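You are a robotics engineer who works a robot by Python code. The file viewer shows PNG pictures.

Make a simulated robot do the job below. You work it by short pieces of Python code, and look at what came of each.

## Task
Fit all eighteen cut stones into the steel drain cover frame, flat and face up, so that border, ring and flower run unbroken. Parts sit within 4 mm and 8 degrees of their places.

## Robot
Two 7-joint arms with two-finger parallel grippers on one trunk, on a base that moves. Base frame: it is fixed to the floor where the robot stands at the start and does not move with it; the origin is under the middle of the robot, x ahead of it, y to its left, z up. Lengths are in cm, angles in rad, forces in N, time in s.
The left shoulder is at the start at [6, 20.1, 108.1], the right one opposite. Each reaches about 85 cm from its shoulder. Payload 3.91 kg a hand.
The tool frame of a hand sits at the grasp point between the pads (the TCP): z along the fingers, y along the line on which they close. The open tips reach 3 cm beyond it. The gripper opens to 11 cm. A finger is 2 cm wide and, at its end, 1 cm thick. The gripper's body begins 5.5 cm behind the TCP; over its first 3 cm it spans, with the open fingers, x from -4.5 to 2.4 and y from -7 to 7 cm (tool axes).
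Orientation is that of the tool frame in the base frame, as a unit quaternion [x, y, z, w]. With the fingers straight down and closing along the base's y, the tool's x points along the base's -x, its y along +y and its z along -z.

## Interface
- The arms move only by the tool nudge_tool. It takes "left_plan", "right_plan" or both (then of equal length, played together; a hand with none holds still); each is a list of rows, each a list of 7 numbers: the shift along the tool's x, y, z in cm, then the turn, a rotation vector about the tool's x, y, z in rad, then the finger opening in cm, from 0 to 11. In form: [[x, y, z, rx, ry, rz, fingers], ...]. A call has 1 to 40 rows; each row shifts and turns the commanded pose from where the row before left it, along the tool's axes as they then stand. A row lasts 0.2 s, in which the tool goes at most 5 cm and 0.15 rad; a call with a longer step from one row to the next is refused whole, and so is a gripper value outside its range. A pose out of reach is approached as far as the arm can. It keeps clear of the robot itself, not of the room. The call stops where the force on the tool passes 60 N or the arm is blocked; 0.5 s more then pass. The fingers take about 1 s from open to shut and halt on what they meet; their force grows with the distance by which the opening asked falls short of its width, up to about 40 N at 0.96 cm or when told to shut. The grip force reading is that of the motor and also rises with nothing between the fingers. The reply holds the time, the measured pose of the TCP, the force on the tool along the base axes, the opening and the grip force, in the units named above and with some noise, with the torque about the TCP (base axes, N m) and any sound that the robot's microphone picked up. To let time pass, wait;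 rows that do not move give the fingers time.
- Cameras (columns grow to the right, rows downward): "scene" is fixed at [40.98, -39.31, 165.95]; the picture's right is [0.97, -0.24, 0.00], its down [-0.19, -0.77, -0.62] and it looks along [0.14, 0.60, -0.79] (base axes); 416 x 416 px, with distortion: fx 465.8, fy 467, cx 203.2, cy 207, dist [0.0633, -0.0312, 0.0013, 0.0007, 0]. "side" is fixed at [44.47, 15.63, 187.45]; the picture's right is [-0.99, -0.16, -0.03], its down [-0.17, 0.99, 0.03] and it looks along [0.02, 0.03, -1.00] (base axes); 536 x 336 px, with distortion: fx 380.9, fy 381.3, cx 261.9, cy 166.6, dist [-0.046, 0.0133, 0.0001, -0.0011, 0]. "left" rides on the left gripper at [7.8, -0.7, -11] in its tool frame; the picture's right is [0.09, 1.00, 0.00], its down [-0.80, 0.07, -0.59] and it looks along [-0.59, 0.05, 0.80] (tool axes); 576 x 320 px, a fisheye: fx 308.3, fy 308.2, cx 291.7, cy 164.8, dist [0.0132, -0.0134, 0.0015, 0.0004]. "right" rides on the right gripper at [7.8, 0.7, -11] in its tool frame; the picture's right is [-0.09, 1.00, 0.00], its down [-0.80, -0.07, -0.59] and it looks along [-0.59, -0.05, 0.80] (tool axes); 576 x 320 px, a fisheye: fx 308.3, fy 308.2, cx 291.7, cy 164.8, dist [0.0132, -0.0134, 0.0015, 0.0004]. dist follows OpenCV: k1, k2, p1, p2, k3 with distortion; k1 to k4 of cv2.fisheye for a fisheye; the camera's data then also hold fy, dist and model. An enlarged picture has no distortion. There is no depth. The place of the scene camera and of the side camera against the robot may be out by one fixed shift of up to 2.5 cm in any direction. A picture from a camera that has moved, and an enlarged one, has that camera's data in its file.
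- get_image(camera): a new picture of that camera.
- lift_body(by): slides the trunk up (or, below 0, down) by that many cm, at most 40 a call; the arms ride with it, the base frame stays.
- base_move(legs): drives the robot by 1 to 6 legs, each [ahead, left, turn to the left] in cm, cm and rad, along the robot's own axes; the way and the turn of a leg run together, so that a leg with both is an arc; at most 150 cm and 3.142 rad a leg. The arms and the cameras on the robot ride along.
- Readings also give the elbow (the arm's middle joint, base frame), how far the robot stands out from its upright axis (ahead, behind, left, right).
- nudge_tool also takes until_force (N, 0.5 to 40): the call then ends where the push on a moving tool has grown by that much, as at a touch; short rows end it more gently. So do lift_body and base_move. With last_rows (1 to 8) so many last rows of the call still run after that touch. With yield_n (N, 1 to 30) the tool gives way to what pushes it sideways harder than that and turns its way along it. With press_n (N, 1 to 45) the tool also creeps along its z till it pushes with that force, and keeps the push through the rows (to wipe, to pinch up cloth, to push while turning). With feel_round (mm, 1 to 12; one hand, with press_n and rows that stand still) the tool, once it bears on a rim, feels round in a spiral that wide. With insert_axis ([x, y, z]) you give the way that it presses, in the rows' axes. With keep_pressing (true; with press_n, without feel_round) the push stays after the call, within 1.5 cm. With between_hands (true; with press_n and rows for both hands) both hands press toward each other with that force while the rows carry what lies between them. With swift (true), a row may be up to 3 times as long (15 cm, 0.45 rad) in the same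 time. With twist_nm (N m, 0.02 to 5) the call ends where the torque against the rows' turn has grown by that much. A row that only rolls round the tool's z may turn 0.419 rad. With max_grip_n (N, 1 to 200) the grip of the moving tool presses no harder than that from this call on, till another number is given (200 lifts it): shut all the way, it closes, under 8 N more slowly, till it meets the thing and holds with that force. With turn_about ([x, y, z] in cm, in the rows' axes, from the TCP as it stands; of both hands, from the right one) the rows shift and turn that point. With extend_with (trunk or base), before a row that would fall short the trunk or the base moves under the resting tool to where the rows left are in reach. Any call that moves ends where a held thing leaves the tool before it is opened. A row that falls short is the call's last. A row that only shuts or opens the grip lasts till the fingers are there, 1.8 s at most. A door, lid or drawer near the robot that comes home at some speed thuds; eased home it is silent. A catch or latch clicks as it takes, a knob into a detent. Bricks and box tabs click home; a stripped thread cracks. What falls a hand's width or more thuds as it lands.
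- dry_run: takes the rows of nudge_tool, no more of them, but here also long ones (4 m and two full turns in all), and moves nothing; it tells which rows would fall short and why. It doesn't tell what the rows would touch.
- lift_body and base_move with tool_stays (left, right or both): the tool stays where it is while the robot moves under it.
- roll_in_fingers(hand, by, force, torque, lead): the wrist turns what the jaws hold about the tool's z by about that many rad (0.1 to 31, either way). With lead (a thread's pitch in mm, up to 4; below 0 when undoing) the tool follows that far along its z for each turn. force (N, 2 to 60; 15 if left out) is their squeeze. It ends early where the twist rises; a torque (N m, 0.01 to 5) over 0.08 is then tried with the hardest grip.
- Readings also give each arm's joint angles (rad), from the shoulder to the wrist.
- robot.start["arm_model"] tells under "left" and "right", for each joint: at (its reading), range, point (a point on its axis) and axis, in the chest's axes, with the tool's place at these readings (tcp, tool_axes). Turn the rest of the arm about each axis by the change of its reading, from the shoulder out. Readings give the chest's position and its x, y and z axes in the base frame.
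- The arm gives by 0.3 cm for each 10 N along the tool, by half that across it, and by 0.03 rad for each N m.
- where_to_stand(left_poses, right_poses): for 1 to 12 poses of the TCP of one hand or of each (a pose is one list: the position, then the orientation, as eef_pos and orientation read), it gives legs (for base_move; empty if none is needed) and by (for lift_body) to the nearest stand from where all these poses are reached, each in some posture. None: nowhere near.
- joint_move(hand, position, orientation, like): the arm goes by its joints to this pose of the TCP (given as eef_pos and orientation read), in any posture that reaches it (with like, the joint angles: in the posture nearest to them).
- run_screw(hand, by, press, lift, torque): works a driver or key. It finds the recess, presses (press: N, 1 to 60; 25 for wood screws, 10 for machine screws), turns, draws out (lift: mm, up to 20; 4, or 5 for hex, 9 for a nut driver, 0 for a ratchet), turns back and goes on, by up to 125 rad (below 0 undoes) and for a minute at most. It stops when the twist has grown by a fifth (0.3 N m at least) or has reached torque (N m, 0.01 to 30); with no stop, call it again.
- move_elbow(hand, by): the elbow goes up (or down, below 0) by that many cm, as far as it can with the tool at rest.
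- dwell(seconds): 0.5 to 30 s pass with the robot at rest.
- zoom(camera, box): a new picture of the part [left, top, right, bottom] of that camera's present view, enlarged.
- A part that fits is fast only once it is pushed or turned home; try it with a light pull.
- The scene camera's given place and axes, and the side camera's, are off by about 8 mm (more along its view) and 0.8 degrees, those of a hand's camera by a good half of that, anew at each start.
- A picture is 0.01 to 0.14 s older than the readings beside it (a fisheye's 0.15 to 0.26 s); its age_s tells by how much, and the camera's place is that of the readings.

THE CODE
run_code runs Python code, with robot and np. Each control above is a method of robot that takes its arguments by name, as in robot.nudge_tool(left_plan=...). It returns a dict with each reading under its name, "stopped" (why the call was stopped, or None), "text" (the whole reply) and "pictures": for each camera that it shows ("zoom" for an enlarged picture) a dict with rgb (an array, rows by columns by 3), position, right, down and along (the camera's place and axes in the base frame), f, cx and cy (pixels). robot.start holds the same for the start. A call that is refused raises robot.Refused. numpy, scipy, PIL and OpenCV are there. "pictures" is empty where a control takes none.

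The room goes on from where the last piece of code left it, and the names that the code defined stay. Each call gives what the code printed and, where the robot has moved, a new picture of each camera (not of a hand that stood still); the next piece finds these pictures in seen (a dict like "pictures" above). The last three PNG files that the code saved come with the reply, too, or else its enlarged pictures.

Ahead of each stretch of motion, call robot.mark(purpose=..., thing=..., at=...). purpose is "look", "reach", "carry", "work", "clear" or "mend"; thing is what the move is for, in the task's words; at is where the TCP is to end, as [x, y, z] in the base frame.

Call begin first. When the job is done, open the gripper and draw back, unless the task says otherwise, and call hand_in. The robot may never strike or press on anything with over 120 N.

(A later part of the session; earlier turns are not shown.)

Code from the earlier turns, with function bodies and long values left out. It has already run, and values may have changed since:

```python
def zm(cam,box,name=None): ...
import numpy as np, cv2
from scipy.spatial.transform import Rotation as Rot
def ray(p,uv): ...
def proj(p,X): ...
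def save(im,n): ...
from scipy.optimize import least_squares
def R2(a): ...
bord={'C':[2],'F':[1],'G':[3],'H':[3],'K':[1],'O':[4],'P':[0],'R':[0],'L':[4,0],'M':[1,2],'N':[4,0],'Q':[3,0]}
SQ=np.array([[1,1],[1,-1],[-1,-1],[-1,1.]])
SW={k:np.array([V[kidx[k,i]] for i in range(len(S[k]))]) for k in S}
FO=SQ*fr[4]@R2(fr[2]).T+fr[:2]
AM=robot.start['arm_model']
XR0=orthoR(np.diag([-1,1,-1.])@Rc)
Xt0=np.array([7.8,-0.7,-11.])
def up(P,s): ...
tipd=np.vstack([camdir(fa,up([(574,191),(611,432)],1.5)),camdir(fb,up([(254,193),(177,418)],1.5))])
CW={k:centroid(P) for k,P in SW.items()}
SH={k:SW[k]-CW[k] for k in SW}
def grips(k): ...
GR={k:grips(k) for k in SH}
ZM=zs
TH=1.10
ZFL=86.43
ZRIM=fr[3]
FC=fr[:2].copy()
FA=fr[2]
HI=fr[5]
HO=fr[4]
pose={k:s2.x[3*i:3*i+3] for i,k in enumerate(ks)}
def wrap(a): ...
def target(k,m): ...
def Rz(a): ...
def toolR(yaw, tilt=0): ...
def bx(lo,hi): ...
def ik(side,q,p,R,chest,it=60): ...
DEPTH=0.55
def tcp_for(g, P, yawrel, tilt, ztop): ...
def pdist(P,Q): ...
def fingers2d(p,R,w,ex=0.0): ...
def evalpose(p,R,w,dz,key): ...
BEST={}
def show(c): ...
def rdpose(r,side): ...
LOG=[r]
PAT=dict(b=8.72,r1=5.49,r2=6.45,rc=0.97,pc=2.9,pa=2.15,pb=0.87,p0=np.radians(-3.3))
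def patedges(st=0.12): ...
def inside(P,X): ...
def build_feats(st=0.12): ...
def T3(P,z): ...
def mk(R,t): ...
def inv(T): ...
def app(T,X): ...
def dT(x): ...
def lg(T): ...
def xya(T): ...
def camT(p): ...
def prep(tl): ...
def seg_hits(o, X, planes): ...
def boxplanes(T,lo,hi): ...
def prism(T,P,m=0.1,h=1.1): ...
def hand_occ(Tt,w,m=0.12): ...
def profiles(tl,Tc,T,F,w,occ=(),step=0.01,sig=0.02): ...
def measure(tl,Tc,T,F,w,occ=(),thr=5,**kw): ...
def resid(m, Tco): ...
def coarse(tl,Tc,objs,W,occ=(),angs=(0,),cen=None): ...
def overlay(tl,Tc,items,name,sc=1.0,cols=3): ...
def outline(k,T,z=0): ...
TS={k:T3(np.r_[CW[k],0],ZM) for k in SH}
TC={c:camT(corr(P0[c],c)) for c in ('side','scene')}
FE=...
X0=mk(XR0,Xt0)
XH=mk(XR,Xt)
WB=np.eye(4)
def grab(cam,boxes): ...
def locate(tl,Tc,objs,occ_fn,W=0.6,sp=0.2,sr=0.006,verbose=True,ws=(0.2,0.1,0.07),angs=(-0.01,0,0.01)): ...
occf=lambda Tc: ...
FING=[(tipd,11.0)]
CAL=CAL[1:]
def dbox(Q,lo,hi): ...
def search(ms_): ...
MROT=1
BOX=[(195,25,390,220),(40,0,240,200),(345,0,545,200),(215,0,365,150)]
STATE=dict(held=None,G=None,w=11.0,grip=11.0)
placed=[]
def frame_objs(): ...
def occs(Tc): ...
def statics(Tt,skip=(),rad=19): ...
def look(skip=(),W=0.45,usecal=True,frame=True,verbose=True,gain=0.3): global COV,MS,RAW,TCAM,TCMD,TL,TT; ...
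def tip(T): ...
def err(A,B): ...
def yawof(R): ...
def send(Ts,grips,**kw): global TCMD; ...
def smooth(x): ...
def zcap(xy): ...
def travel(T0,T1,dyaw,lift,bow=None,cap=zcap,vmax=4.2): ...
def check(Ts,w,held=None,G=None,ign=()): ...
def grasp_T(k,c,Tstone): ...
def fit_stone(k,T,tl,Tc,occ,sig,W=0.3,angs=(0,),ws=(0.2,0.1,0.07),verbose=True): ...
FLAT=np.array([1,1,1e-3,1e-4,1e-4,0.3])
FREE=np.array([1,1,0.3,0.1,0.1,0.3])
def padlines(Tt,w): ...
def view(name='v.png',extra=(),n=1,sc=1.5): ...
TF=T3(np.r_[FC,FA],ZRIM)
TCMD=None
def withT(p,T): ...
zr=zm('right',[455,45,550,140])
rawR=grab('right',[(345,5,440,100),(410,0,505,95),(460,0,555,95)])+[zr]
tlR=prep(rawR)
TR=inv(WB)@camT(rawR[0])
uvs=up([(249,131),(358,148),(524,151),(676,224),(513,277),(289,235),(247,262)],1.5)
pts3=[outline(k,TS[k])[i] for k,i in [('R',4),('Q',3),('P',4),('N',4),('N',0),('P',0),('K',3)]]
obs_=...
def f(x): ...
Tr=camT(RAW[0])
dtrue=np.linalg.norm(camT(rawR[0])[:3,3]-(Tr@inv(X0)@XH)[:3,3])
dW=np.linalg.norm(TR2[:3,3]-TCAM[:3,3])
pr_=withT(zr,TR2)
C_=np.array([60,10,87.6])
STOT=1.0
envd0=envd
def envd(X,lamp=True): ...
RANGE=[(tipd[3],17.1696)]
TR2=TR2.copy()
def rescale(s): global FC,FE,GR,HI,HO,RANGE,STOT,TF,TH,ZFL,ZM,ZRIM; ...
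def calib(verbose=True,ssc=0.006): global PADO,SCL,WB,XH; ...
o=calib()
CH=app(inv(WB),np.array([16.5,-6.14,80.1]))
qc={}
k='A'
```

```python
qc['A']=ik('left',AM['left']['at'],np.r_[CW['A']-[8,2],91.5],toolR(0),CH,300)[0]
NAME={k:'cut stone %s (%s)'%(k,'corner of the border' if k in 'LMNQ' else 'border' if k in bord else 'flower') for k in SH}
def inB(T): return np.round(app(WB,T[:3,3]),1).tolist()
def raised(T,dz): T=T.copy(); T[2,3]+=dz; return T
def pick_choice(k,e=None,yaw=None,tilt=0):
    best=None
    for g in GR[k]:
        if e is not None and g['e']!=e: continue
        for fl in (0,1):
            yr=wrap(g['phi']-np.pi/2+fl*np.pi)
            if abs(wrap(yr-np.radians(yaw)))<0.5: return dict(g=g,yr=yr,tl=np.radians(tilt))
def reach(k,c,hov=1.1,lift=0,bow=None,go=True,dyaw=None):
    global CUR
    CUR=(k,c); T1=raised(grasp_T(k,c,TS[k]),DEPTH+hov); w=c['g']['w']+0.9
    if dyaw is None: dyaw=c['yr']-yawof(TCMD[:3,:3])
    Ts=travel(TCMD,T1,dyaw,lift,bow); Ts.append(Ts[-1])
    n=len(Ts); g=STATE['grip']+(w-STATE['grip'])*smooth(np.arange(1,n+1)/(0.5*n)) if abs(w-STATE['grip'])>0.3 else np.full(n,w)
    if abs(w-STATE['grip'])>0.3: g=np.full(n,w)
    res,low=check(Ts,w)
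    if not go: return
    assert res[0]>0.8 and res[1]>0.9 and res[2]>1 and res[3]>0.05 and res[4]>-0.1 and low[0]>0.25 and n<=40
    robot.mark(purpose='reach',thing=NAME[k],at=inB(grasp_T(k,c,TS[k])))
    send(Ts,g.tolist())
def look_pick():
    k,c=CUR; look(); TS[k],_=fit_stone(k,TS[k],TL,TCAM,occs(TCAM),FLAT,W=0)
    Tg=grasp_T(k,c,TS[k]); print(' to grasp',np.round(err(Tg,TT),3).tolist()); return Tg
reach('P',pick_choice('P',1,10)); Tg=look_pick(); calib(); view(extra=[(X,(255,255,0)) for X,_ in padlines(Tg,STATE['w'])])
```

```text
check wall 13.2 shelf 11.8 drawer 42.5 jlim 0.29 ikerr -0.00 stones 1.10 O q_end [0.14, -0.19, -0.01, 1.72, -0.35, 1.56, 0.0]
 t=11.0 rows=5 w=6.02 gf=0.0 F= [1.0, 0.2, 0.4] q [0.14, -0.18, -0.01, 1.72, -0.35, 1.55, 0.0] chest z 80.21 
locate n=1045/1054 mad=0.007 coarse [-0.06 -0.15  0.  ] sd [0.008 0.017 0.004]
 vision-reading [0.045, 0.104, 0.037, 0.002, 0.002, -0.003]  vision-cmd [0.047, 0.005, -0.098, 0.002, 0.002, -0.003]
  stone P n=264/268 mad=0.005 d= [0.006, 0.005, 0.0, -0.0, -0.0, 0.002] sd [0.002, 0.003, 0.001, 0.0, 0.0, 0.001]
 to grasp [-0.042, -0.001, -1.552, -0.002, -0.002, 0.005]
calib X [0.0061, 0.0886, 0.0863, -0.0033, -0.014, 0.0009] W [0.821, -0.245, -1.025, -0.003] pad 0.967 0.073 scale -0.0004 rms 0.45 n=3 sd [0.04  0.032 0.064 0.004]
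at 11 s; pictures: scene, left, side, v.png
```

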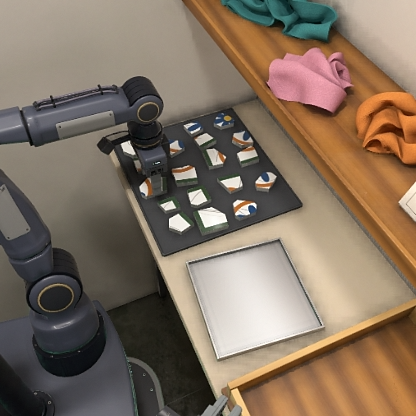

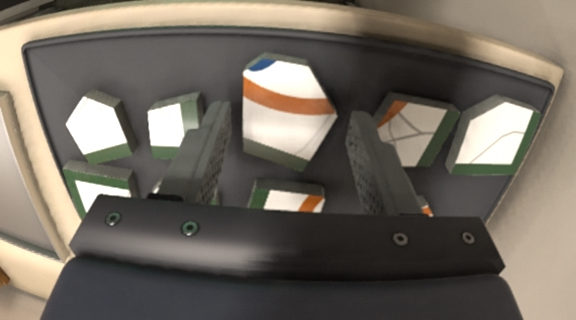

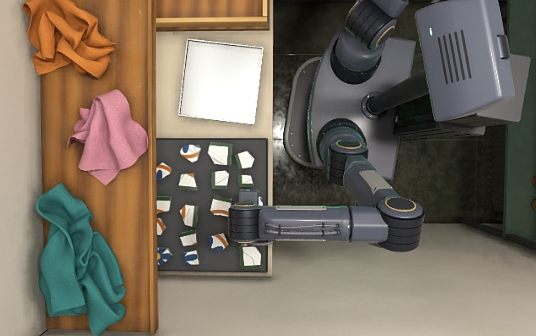

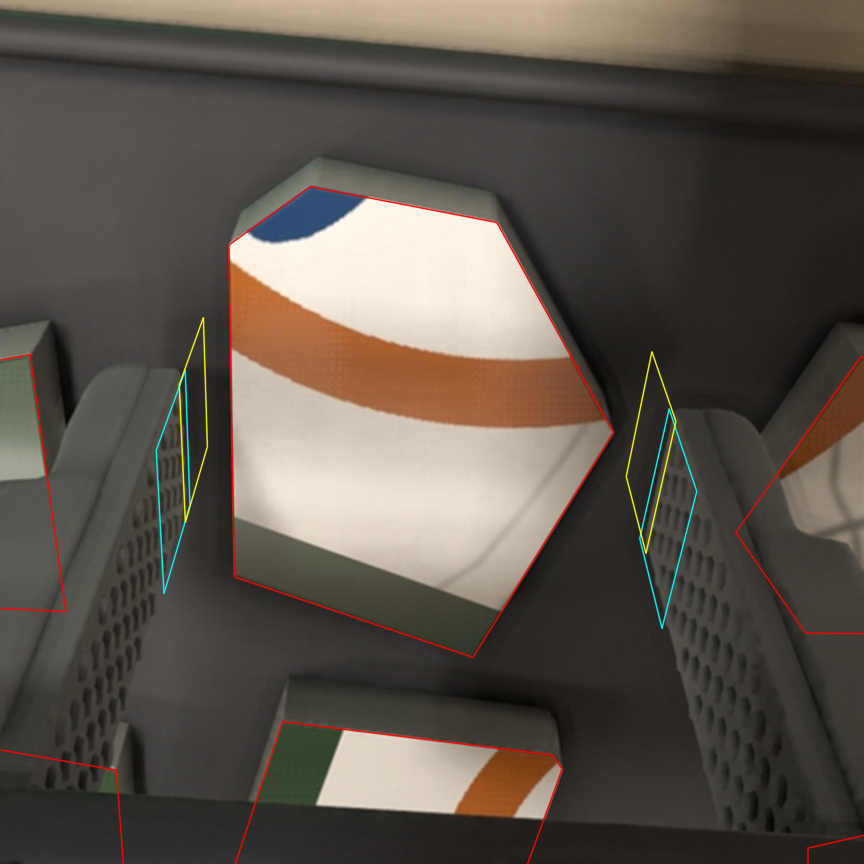

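```python
def relpath(Tg,fl,fz):
    # from the seen pose TT to Tg, lateral/turn fractions fl and height fractions fz; returned in command space
    e=err(Tg,TT); out=[]; B=TCMD@inv(TT)
    for a,b in zip(fl,fz):
        R=Rot.from_rotvec(e[3:]*a).as_matrix()@TT[:3,:3]; p=tip(TT)+e[:3]*[a,a,b]; out.append(B@mk(R,p-3*R[:,2]))
    return out
def down_grip(Tg,grip=14):
    k,c=CUR; w=STATE['grip']
    Ts=relpath(Tg,[.7,1,1,1,1],[.2,.6,.9,1,1]); send(Ts,[w]*5)
    look(W=0.2); e=err(Tg,TT); print(' at grasp',np.round(e,3).tolist())
    assert abs(e[2])<0.15 and np.linalg.norm(e[:2])<0.2
    send([TCMD,TCMD],[0,0],max_grip_n=grip)
    STATE['held']=k; STATE['G']=inv(TT)@TS[k]; look(W=0.2,usecal=False)
    T,info=fit_stone(k,TS[k],TL,TCAM,hand_occ(TT,STATE['w']),np.array([1,1,0.03,0.01,0.01,0.3]),W=0.3,angs=np.arange(-0.09,0.1,0.03))
    STATE['G']=inv(TT)@T; STATE['G0']=STATE['G'].copy(); print(' depth %.3f  stone w %.2f'%(T[2,3]-tip(TT)[2],c['g']['w']))
Tg=grasp_T('P',CUR[1],TS['P']); TT=TCAM@inv(XH)
down_grip(Tg); view()
zr=zm('right',[455,20,550,115]); save(zr['rgb'][::-1,::-1],'b.png')
```

```text
t=12.3 rows=5 w=6.02 gf=0.2 F= [0.3, 0.3, 0.8] q [0.15, -0.19, -0.02, 1.77, -0.35, 1.5, 0.0] chest z 80.21 
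locate n=956/960 mad=0.005 coarse [ 0.01 -0.05  0.  ] sd [0.008 0.017 0.004]
 vision-reading [-0.052, 0.033, 0.047, 0.001, 0.001, 0.0]  vision-cmd [-0.051, -0.016, -0.03, 0.003, 0.002, 0.002]
 at grasp [0.085, 0.023, -0.043, -0.002, -0.001, -0.004]
 t=13.7 rows=2 w=5.11 gf=11.5 F= [-0.9, 0.2, -0.7] q [0.15, -0.19, -0.03, 1.77, -0.35, 1.5, 0.0] chest z 80.21 
locate n=731/738 mad=0.007 coarse [0.07 0.04 0.  ] sd [0.011 0.017 0.004]
 vision-reading [-0.035, -0.044, -0.055, 0.001, 0.001, -0.0]  vision-cmd [0.023, 0.03, -0.087, 0.001, -0.005, 0.001]
  stone P n=242/242 mad=0.004 d= [0.042, 0.039, 0.011, -0.002, -0.003, 0.002] sd [0.01, 0.005, 0.017, 0.003, 0.003, 0.002]
 depth 0.584  stone w 5.17
at 14 s; pictures: scene, left, side, v.png, b.png
```

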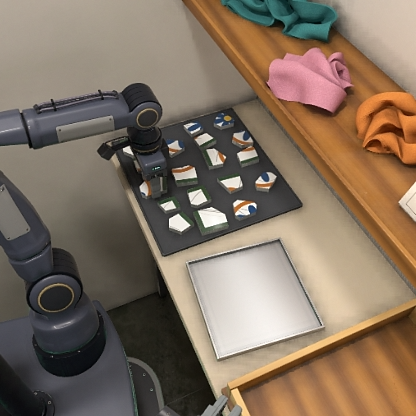

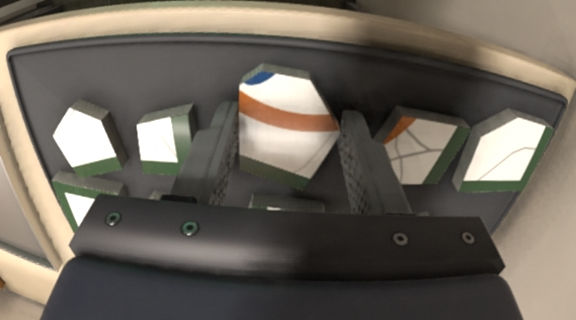

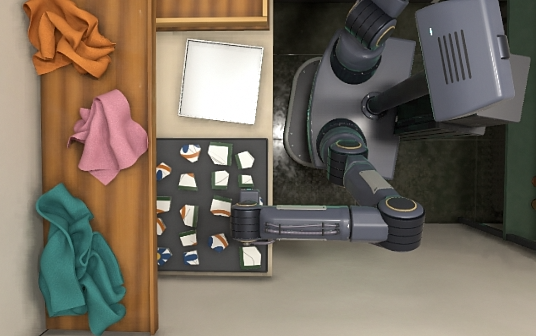

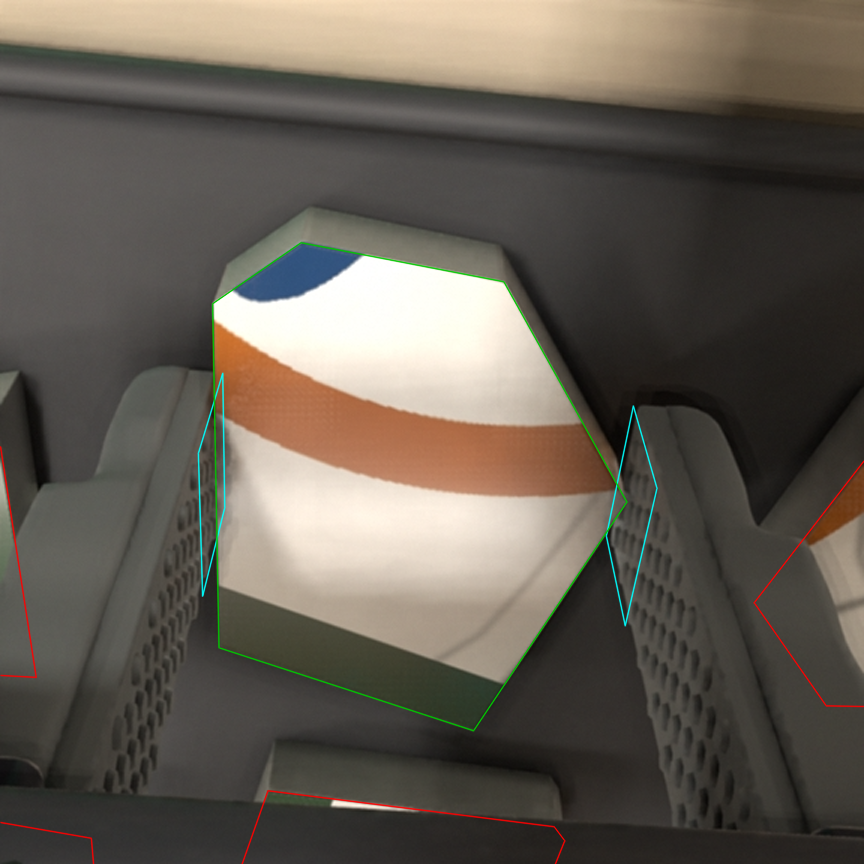

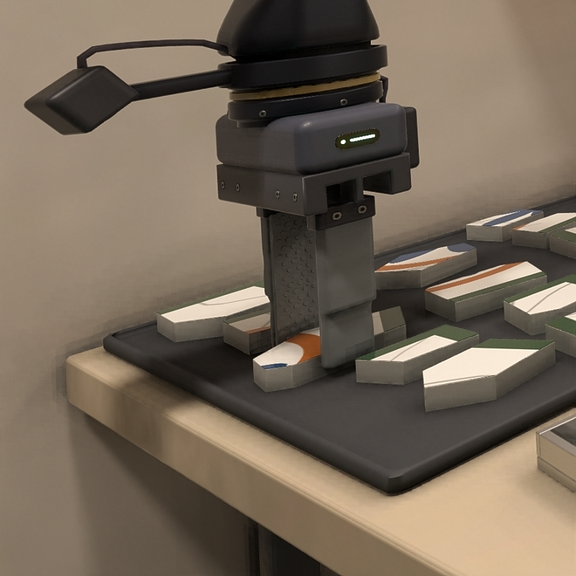

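```python
GOAL={k:target(k,MROT) for k in SH}
def goalT(k,dz=0): return T3(GOAL[k],ZFL+TH+dz)
def carry(clear=0.5,lift=1.75,bow=None,go=True):
    k,c=CUR; G=STATE['G']; T1=goalT(k,TH+clear)@inv(G)
    y0=yawof(TCMD[:3,:3]); y1=wrap(yawof(T1[:3,:3])+0.45)-0.45     # keeps joint 7 in range at the frame
    if y1<-2.9: y1+=0
    q7=LOG[-1]['left_joint angles'][6]; y0=y0+2*np.pi*np.round((q7-y0)/(2*np.pi))
    y1=y1+2*np.pi*np.round((-0.8-y1)/(2*np.pi))
    Ts=travel(TCMD,T1,y1-y0,lift,bow); Ts.append(Ts[-1])
    res,low=check(Ts[3:],STATE['w'],k,G); print(' yaw %.0f>%.0f rows %d'%(np.degrees(y0),np.degrees(y1),len(Ts)))
    if not go: return
    assert res[0]>0.8 and res[1]>0.9 and res[2]>1 and res[3]>0.05 and res[4]>-0.1 and low[0]>0.25 and len(Ts)<=40
    robot.mark(purpose='carry',thing=NAME[k],at=inB(goalT(k)@inv(G)))
    send(Ts,[0]*len(Ts))
carry()
RAW=grab('left',BOX); TL=prep(RAW); Tr=camT(RAW[0])@inv(X0); TT=inv(WB)@Tr@dT(lg(inv(Tr)@mk(*rdpose(LOG[-1],'left')[::-1]))/2); TCAM=TT@XH; print(err(TT,TCMD))
fit_stone('P',TT@STATE['G'],TL,TCAM,hand_occ(TT,STATE['w']),FREE)
view(n=4)
```

```text
check wall 13.0 shelf 2.4 drawer 10.4 jlim 0.34 ikerr -0.01 stones 1.33 Q q_end [-0.34, 0.64, 0.3, 1.06, -0.47, 1.67, 0.98]
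 yaw 10>22 rows 16
 t=17.9 rows=16 w=5.11 gf=11.4 F= [-0.8, -1.3, -0.1] q [-0.35, 0.62, 0.28, 1.07, -0.46, 1.66, 0.97] chest z 80.26 
[-0.16   0.075  0.143  0.001 -0.005 -0.005]
  stone P n=241/242 mad=0.006 d= [0.011, 0.006, -0.017, -0.003, -0.002, -0.001] sd [0.013, 0.005, 0.023, 0.004, 0.004, 0.002]
at 18 s; pictures: scene, left, side, v.png
```

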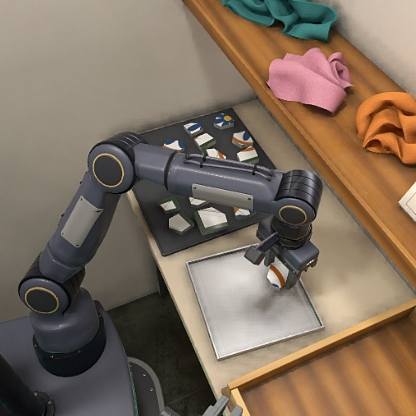

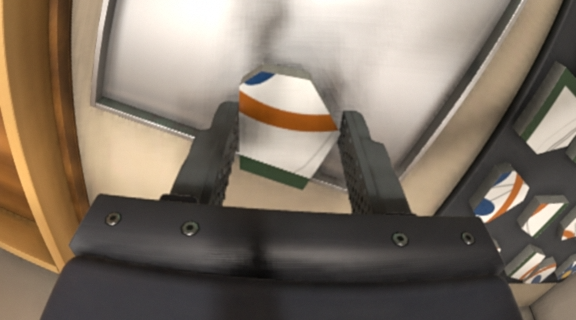

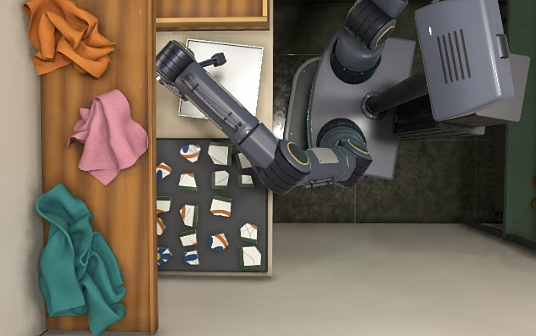

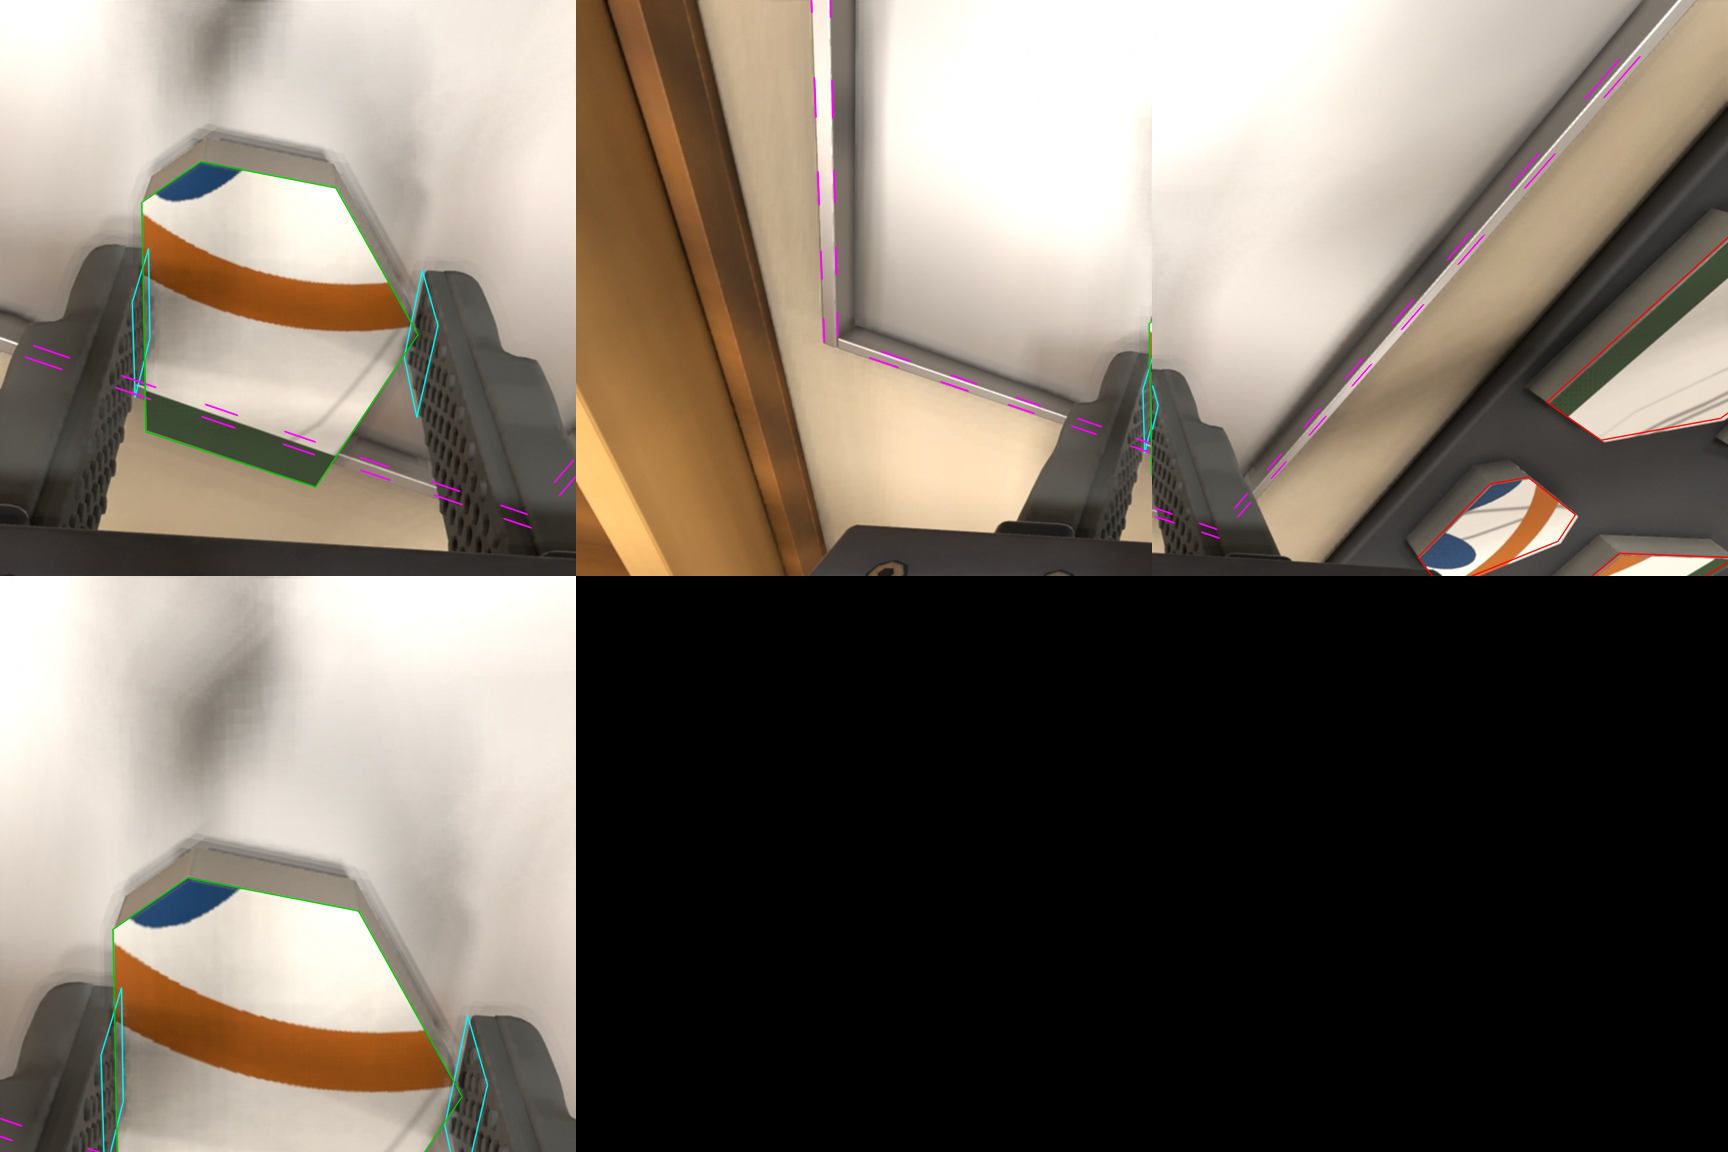

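```python
def rimfeat(h,D,sides,sg,st=0.1):
    s=np.arange(-HI+0.5,HI-0.5,st); P=[];N=[]
    for i in sides:
        R=R2(i*np.pi/2); P.append(np.c_[0*s+h,s]@R.T); N.append(np.tile(R[:,0],(len(s),1)))
    P=np.vstack(P);N=np.vstack(N); z=np.zeros(len(P))
    return dict(P=np.c_[P,z],N=np.c_[N,z],D=np.tile(D,(len(P),1)),sg=sg)
def frame_objs():
    c=app(inv(TF),(TCMD@XH)[:3,3]); vis=[i for i in range(4) if c[:2]@R2(i*np.pi/2)[:,0]<HI-2.5]
    return [(TF,rimfeat(HO,np.array([0,0,1.6]),range(4),0.025)),(TF,rimfeat(HI,np.array([0.8,0,0]),vis,0.025))]
BOX=[(195,25,390,220),(40,0,240,200),(345,0,545,200),(215,0,365,150),(440,50,576,260),(0,40,150,240)]
def statics(Tt,skip=(),rad=27):
    return [(TS[k],FE[k]) for k in TS if k!=STATE['held'] and k not in skip and np.linalg.norm(TS[k][:2,3]-Tt[:2,3])<rad]
look(usecal=False,gain=0)
for T,F in frame_objs():
    m=measure(TL,TCAM,T,F,0.12,occs(TCAM)); 
    for i in range(4):
        j=m['N'][:,:2]@R2(i*np.pi/2)[:,0]>0.9
        if j.sum(): print(i,j.sum(),'%.3f %.3f'%(np.median(m['d'][j]),np.std(m['d'][j])),np.polyfit(m['P'][j,:2]@R2(i*np.pi/2)[:,1],m['d'][j],1))
Tc2,cov,_=locate(TL,TCAM,statics(TT),occs,W=0,sp=0.3,sr=0.01); print('mat only',err(Tc2@inv(XH),TT))
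Tc3,cov,_=locate(TL,TCAM,frame_objs(),occs,W=0,sp=0.3,sr=0.01); print('frame only',err(Tc3@inv(XH),TT))
hi=prep(grab('left',[(75,45,171,141),(370,105,466,201)]))
it=[]
for h in (HI,HO):
    Q=app(TF,np.c_[SQ*h,np.zeros(4)])
    for i in range(4):
        for a in np.arange(0,1,.1): it.append((Q[i]+(Q[(i+1)%4]-Q[i])*np.array([[a],[a+.04]]),(255,0,255)))
Q=app(TF,np.c_[SQ*HI,np.full(4,ZFL-ZRIM)])
for i in range(4):
    for a in np.arange(0,1,.1): it.append((Q[i]+(Q[(i+1)%4]-Q[i])*np.array([[a],[a+.04]]),(0,200,255)))
overlay(hi,TCAM,it,'v.png',1.3)
```

```text
locate n=1163/1316 mad=0.013 coarse [0.03 0.15 0.  ] sd [0.012 0.011 0.008]
 vision-reading [0.034, -0.041, -0.107, 0.0, 0.001, 0.001]  vision-cmd [-0.126, 0.034, 0.036, 0.001, -0.004, -0.003]
0 2 -0.008 0.001 [ 0.001 -0.001]
1 92 0.023 0.004 [0.    0.023]
3 74 -0.015 0.005 [ 0.001 -0.023]
0 77 0.004 0.009 [0.002 0.014]
1 141 0.017 0.003 [0.    0.017]
3 77 0.006 0.003 [0.001 0.003]
locate n=701/720 mad=0.010 coarse  sd [0.019 0.022 0.02 ]
mat only [ 0.008  0.039  0.007 -0.001 -0.     0.   ]
locate n=463/596 mad=0.004 coarse  sd [0.081 0.033 0.019]
frame only [-0.007  0.006 -0.012 -0.002  0.     0.   ]
at 18 s; pictures: v.png
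```

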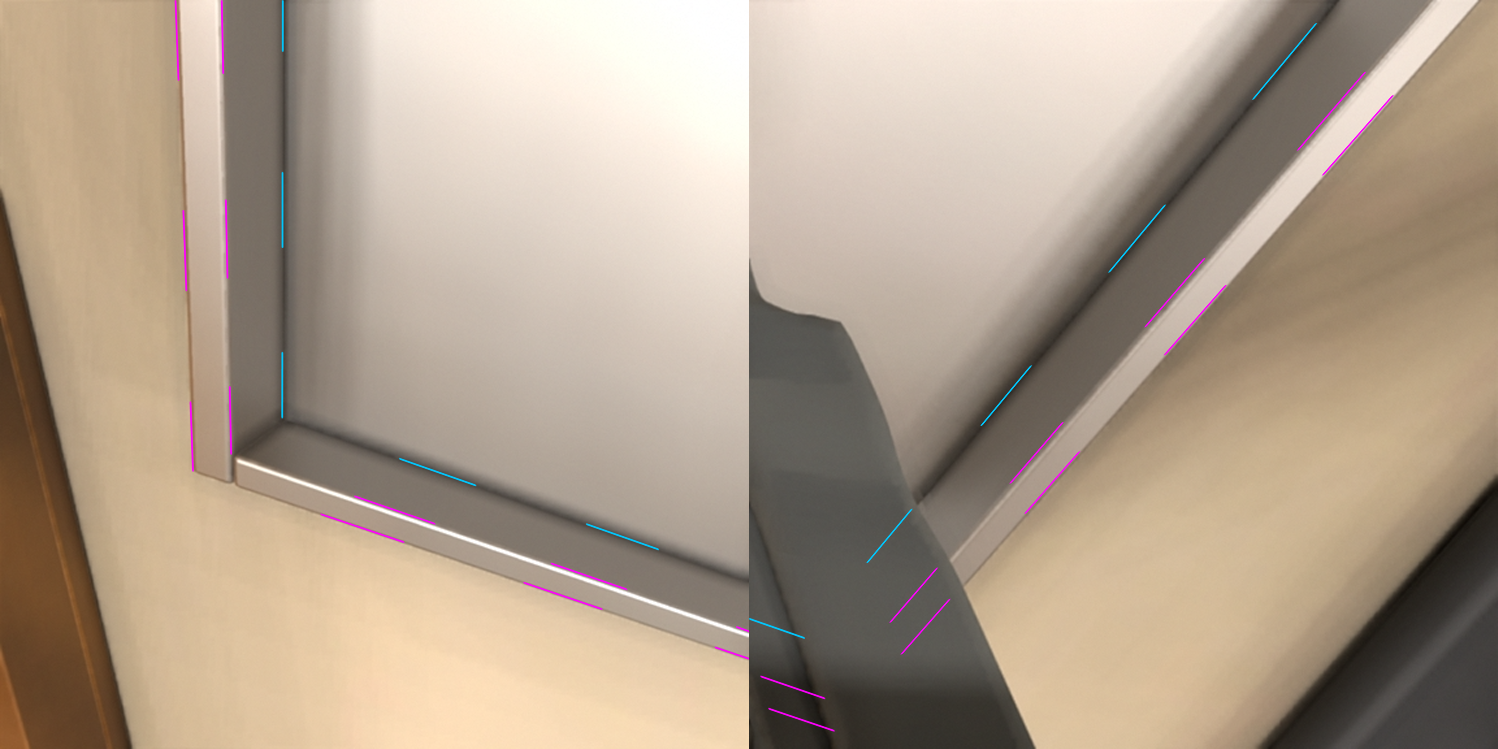

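```python
def frame_objs():
    c=app(inv(TF),(TCMD@XH)[:3,3]); vis=[i for i in range(4) if c[:2]@R2(i*np.pi/2)[:,0]<HI-2.5]
    return [(TF,rimfeat(HO,np.array([0,0,2.2]),range(4),0.025)),(TF,rimfeat(HI+0.008,np.array([0.8,0,0]),vis,0.025))]
def gaps(k,T):
    P=np.vstack([outline(k,T),outline(k,T,-TH)])[:,:2]; P=P[cv2.convexHull(P.astype(np.float32),returnPoints=False)[:,0]]
    g={l:pdist(P,outline(l,TS[l])[:,:2]) for l in placed if l!=k}; g={l:round(float(v),2) for l,v in g.items() if v<0.5}
    Q=(P-FC)@R2(FA)
    for n,v in zip(['far','left','near','right'],[HI-Q[:,0].max(),HI-Q[:,1].max(),HI+Q[:,0].min(),HI+Q[:,1].min()]):
        if v<0.5: g[n]=round(float(v),2)
    return g
def look_place(W=0.35,usecal=True):
    k,c=CUR; look(W=W,usecal=usecal)
    T,info=fit_stone(k,TT@STATE['G'],TL,TCAM,hand_occ(TT,STATE['w']),np.array([0.3,0.3,0.02,0.01,0.01,0.1]),W=0,ws=(0.15,0.08,0.06))
    STATE['G']=inv(TT)@T; e=xya(T)-GOAL[k]; e[2]=np.degrees(wrap(e[2]))
    print(' off goal',np.round(e,3).tolist(),'above floor %.3f'%(T[2,3]-ZFL-TH),'tilt',np.round(T[:2,2],3).tolist(),'tip-top %.3f'%(tip(TT)[2]-ZFL-TH),'gaps',gaps(k,T))
    return T,e
def release_dz(k,m=0.07):
    # lowest height of the stone above its seat at which the opened fingers clear rim and neighbours
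    Tt=goalT(k)@inv(STATE['G']); zt=tip(Tt)[2]-abs(Tt[2,0])-0.02; need=0.02
    for w in (STATE['w'],STATE['w']+0.7):
        for F in fingers2d(Tt[:3,3],Tt[:3,:3],w,0.05):
            for l in placed:
                if pdist(F,outline(l,TS[l])[:,:2])<0.15: need=max(need,ZFL+TH+m-zt)
            if np.abs((F-FC)@R2(FA)).max()>HI-0.15: need=max(need,ZRIM+m-zt)
    return need
T,e=look_place(); calib(); TT=TCAM@inv(XH); STATE['G']=inv(TT)@T
dz=release_dz('P'); print('dz',dz)
Ts=relpath(goalT('P',dz)@inv(STATE['G']),[.8,1,1,1,1,1,1],[.05,.2,.45,.7,.92,1,1]); send(Ts,[0]*7,until_force=6)
T,e=look_place(0.2); view(sc=1)
```

```text
locate n=1239/1317 mad=0.011 coarse [0.01 0.16 0.  ] sd [0.011 0.01  0.008]
 vision-reading [0.033, -0.041, -0.1, -0.0, 0.001, 0.001]  vision-cmd [-0.127, 0.033, 0.042, 0.001, -0.004, -0.004]
  stone P n=241/242 mad=0.006 d= [0.006, 0.003, -0.007, -0.003, -0.0, -0.001] sd [0.009, 0.005, 0.015, 0.003, 0.003, 0.002]
 off goal [-0.124, 0.034, -0.255] above floor 1.664 tilt [-0.005, 0.002] tip-top 1.086 gaps {'far': 0.23}
calib X [-0.0107, 0.0845, 0.0993, -0.0036, -0.0134, 0.0008] W [0.81, -0.229, -1.009, -0.004] pad 0.966 0.066 scale -0.0016 rms 0.45 n=5 sd [0.03  0.025 0.046 0.002]
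dz 0.02
 t=19.5 rows=7 w=5.11 gf=11.4 F= [-1.3, 0.2, -0.8] q [-0.34, 0.64, 0.28, 1.09, -0.46, 1.63, 0.97] chest z 80.26 
locate n=1125/1192 mad=0.010 coarse [ 0.04 -0.08  0.  ] sd [0.011 0.009 0.007]
 vision-reading [-0.042, 0.031, 0.008, 0.003, -0.0, -0.001]  vision-cmd [0.006, 0.121, 0.189, 0.001, 0.002, 0.002]
  stone P n=241/242 mad=0.006 d= [0.001, 0.002, -0.003, -0.0, -0.0, 0.0] sd [0.009, 0.005, 0.014, 0.003, 0.003, 0.002]
 off goal [0.103, 0.106, 0.295] above floor 0.156 tilt [0.005, -0.001] tip-top -0.396 gaps {'far': -0.01}
at 20 s; pictures: scene, left, side, v.png
```

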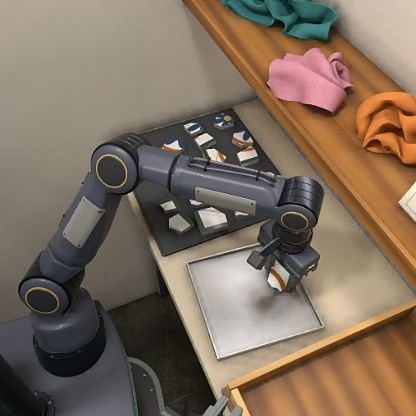

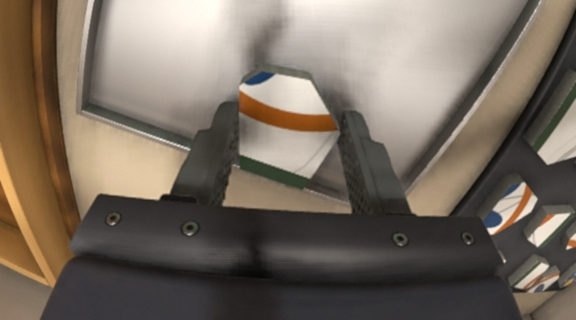

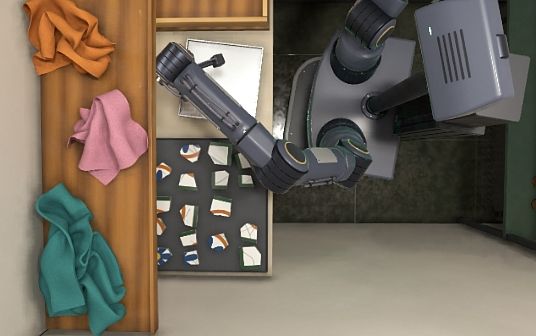

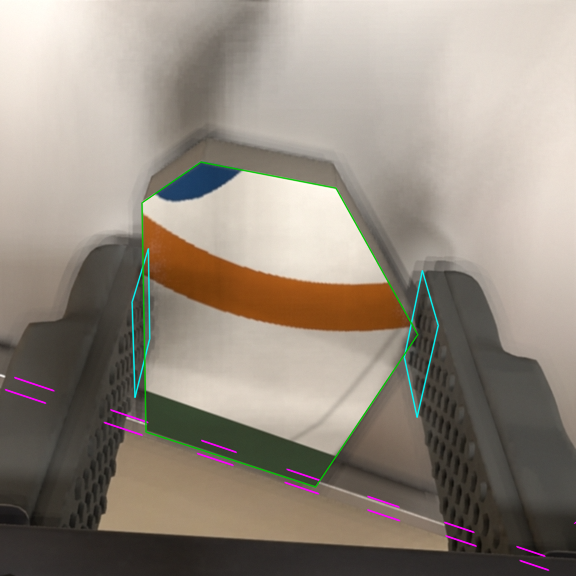

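```python
HIST=[]
Ts=relpath(goalT('P',0.02)@inv(STATE['G']),[.7,1,1],[.5,1,1]); send(Ts,[0]*3,until_force=6)
T,e=look_place(0.2)
for r in LOG[4:]: print(np.round(r['left_joint angles'],3).tolist(),r['chest position'])
view(sc=0.5)
```

```text
t=20.3 rows=3 w=5.11 gf=11.3 F= [-0.6, 0.2, 0.0] q [-0.34, 0.63, 0.28, 1.11, -0.46, 1.62, 0.97] chest z 80.26 
locate n=1109/1205 mad=0.010 coarse [-0.02 -0.02  0.  ] sd [0.012 0.01  0.008]
 vision-reading [0.026, 0.006, -0.012, 0.002, -0.0, -0.001]  vision-cmd [-0.059, 0.091, 0.145, 0.001, -0.0, -0.002]
  stone P n=242/242 mad=0.005 d= [0.001, 0.0, -0.002, 0.001, -0.0, 0.0] sd [0.008, 0.004, 0.014, 0.003, 0.003, 0.002]
 off goal [-0.064, 0.004, -0.221] above floor 0.032 tilt [-0.002, -0.001] tip-top -0.522 gaps {'far': 0.18}
[0.141, -0.183, -0.012, 1.721, -0.349, 1.548, 0.0] [16.47, -6.13, 80.21]
[0.15, -0.187, -0.024, 1.766, -0.351, 1.503, 0.005] [16.47, -6.13, 80.21]
[0.15, -0.188, -0.026, 1.77, -0.347, 1.496, 0.002] [16.46, -6.13, 80.21]
[-0.351, 0.625, 0.284, 1.066, -0.459, 1.663, 0.967] [16.49, -6.2, 80.26]
[-0.339, 0.639, 0.276, 1.093, -0.456, 1.63, 0.974] [16.5, -6.2, 80.26]
[-0.34, 0.632, 0.279, 1.11, -0.459, 1.616, 0.974] [16.5, -6.2, 80.26]
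at 20 s; pictures: scene, side, v.png
```

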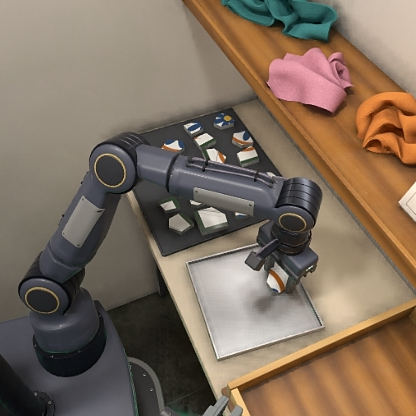

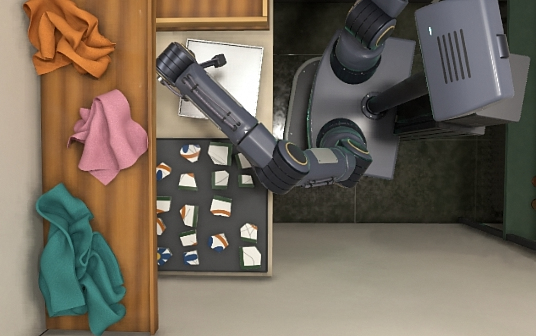

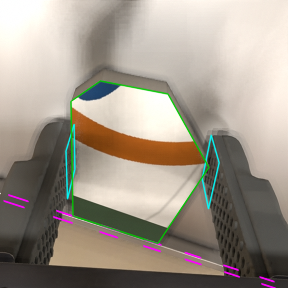

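```python
TPURE=TCMD.copy(); HIST=[]; PATH=[]
_send=send
def send(Ts,grips,**kw):
    global TPURE
    B=TPURE@inv(TCMD); r=_send(Ts,grips,**kw); PATH.append([B@T for T in Ts]); TPURE=B@Ts[-1] if not r['stopped'] else TCMD.copy(); return r
_look=look
def look(**kw):
    T=_look(**kw); HIST.append(dict(n=len(PATH),TT=T.copy(),TC=TCAM.copy(),pure=TPURE.copy(),r=LOG[-1],sd=np.sqrt(np.diag(COV)))); return T
HIST.append(dict(n=0,TT=TT.copy(),TC=TCAM.copy(),pure=TPURE.copy(),r=LOG[-1],sd=np.sqrt(np.diag(COV))))
NOM={k:target(k,MROT) for k in SH}
for k in NOM: GOAL[k]=np.r_[FC+(NOM[k][:2]-FC)*1.005,NOM[k][2]]
e=err(goalT('P',0.0)@inv(STATE['G']),TT); print(e)
Ts=relpath(goalT('P',0.0)@inv(STATE['G']),[.65,.65],[1,1]); send(Ts,[0]*2,until_force=6)
T,e=look_place(0.2)
def let_go():
    k,c=CUR; w=STATE['w']+0.65
    robot.mark(purpose='clear',thing=NAME[k],at=inB(raised(TCMD,1.5)))
    TS[k]=T3(xya(TT@STATE['G']),ZFL+TH); T0=TS[k].copy()
    send([TCMD],[w]); STATE['held']=None; placed.append(k)
    look(skip=(k,),W=0.2,usecal=False)
    T,info=fit_stone(k,TS[k],TL,TCAM,occs(TCAM),FREE,W=0.3,angs=(-0.03,0,0.03))
    TS[k],info=fit_stone(k,T3(xya(T),ZFL+TH),TL,TCAM,occs(TCAM),FLAT,W=0,ws=(0.15,0.08,0.06),verbose=False)
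    e=xya(TS[k])-GOAL[k]; e[2]=np.degrees(wrap(e[2])); print(' SET',k,'off goal',np.round(e,3).tolist(),'dz %.3f'%(T[2,3]-ZFL-TH),'tilt',np.round(T[:2,2],3).tolist(),'moved',np.round(xya(TS[k])-xya(T0),3).tolist(),gaps(k,TS[k]))
if np.linalg.norm(e[:2])<0.08: let_go()
view(sc=1)
```

```text
[ 0.097  0.001 -0.031 -0.001  0.002  0.004]
 t=20.9 rows=2 w=5.11 gf=11.0 F= [-0.5, 0.9, 2.1] q [-0.34, 0.63, 0.28, 1.11, -0.46, 1.62, 0.97] chest z 80.27 
locate n=1095/1205 mad=0.009 coarse [-0.05 -0.02  0.  ] sd [0.012 0.01  0.008]
 vision-reading [0.04, 0.009, -0.006, 0.001, -0.001, -0.002]  vision-cmd [-0.09, 0.07, 0.131, 0.001, -0.001, -0.004]
  stone P n=242/242 mad=0.006 d= [0.0, 0.0, -0.001, -0.0, -0.0, -0.0] sd [0.008, 0.004, 0.014, 0.003, 0.003, 0.002]
 off goal [-0.083, 0.004, -0.211] above floor 0.030 tilt [-0.002, -0.0] tip-top -0.524 gaps {'far': 0.16}
at 21 s; pictures: scene, side, v.png
```

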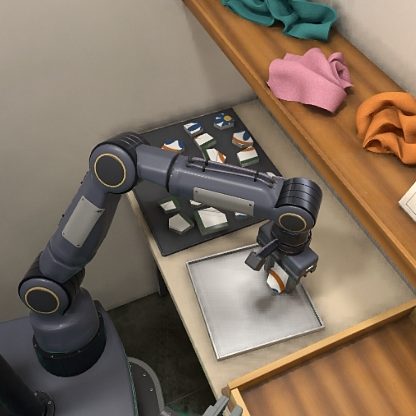

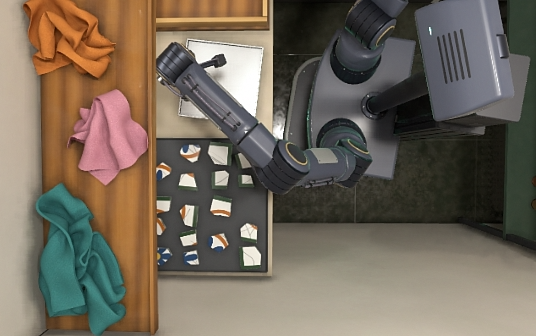

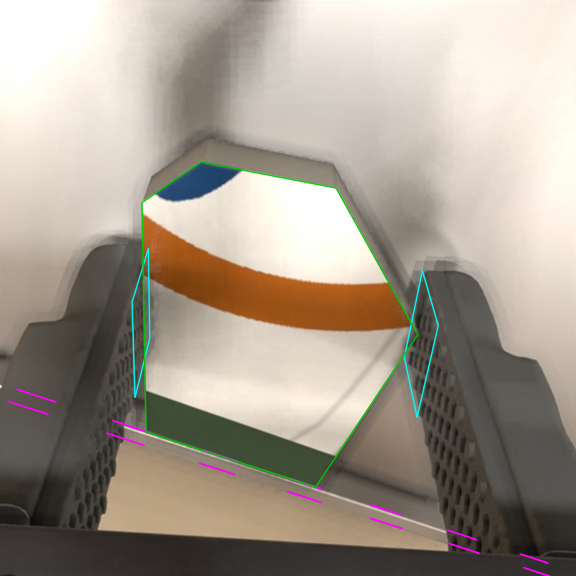

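```python
ZFL+=0.03
let_go(); view(sc=0.8)
```

```text
t=21.5 rows=1 w=5.83 gf=0.0 F= [0.5, -1.0, 0.4] q [-0.34, 0.63, 0.28, 1.11, -0.46, 1.61, 0.98] chest z 80.26 
locate n=1106/1228 mad=0.010 coarse [-0.02 -0.08  0.  ] sd [0.012 0.01  0.008]
 vision-reading [0.006, 0.069, 0.009, 0.001, -0.002, 0.0]  vision-cmd [-0.069, 0.028, 0.068, 0.001, -0.003, -0.002]
  stone P n=268/268 mad=0.005 d= [0.0, -0.003, -0.025, -0.002, -0.006, 0.002] sd [0.01, 0.004, 0.017, 0.003, 0.003, 0.002]
 SET P off goal [-0.097, -0.007, -0.11] dz -0.025 tilt [-0.006, 0.001] moved [-0.014, -0.011, 0.002] {'far': 0.18}
at 22 s; pictures: scene, left, side, v.png
```

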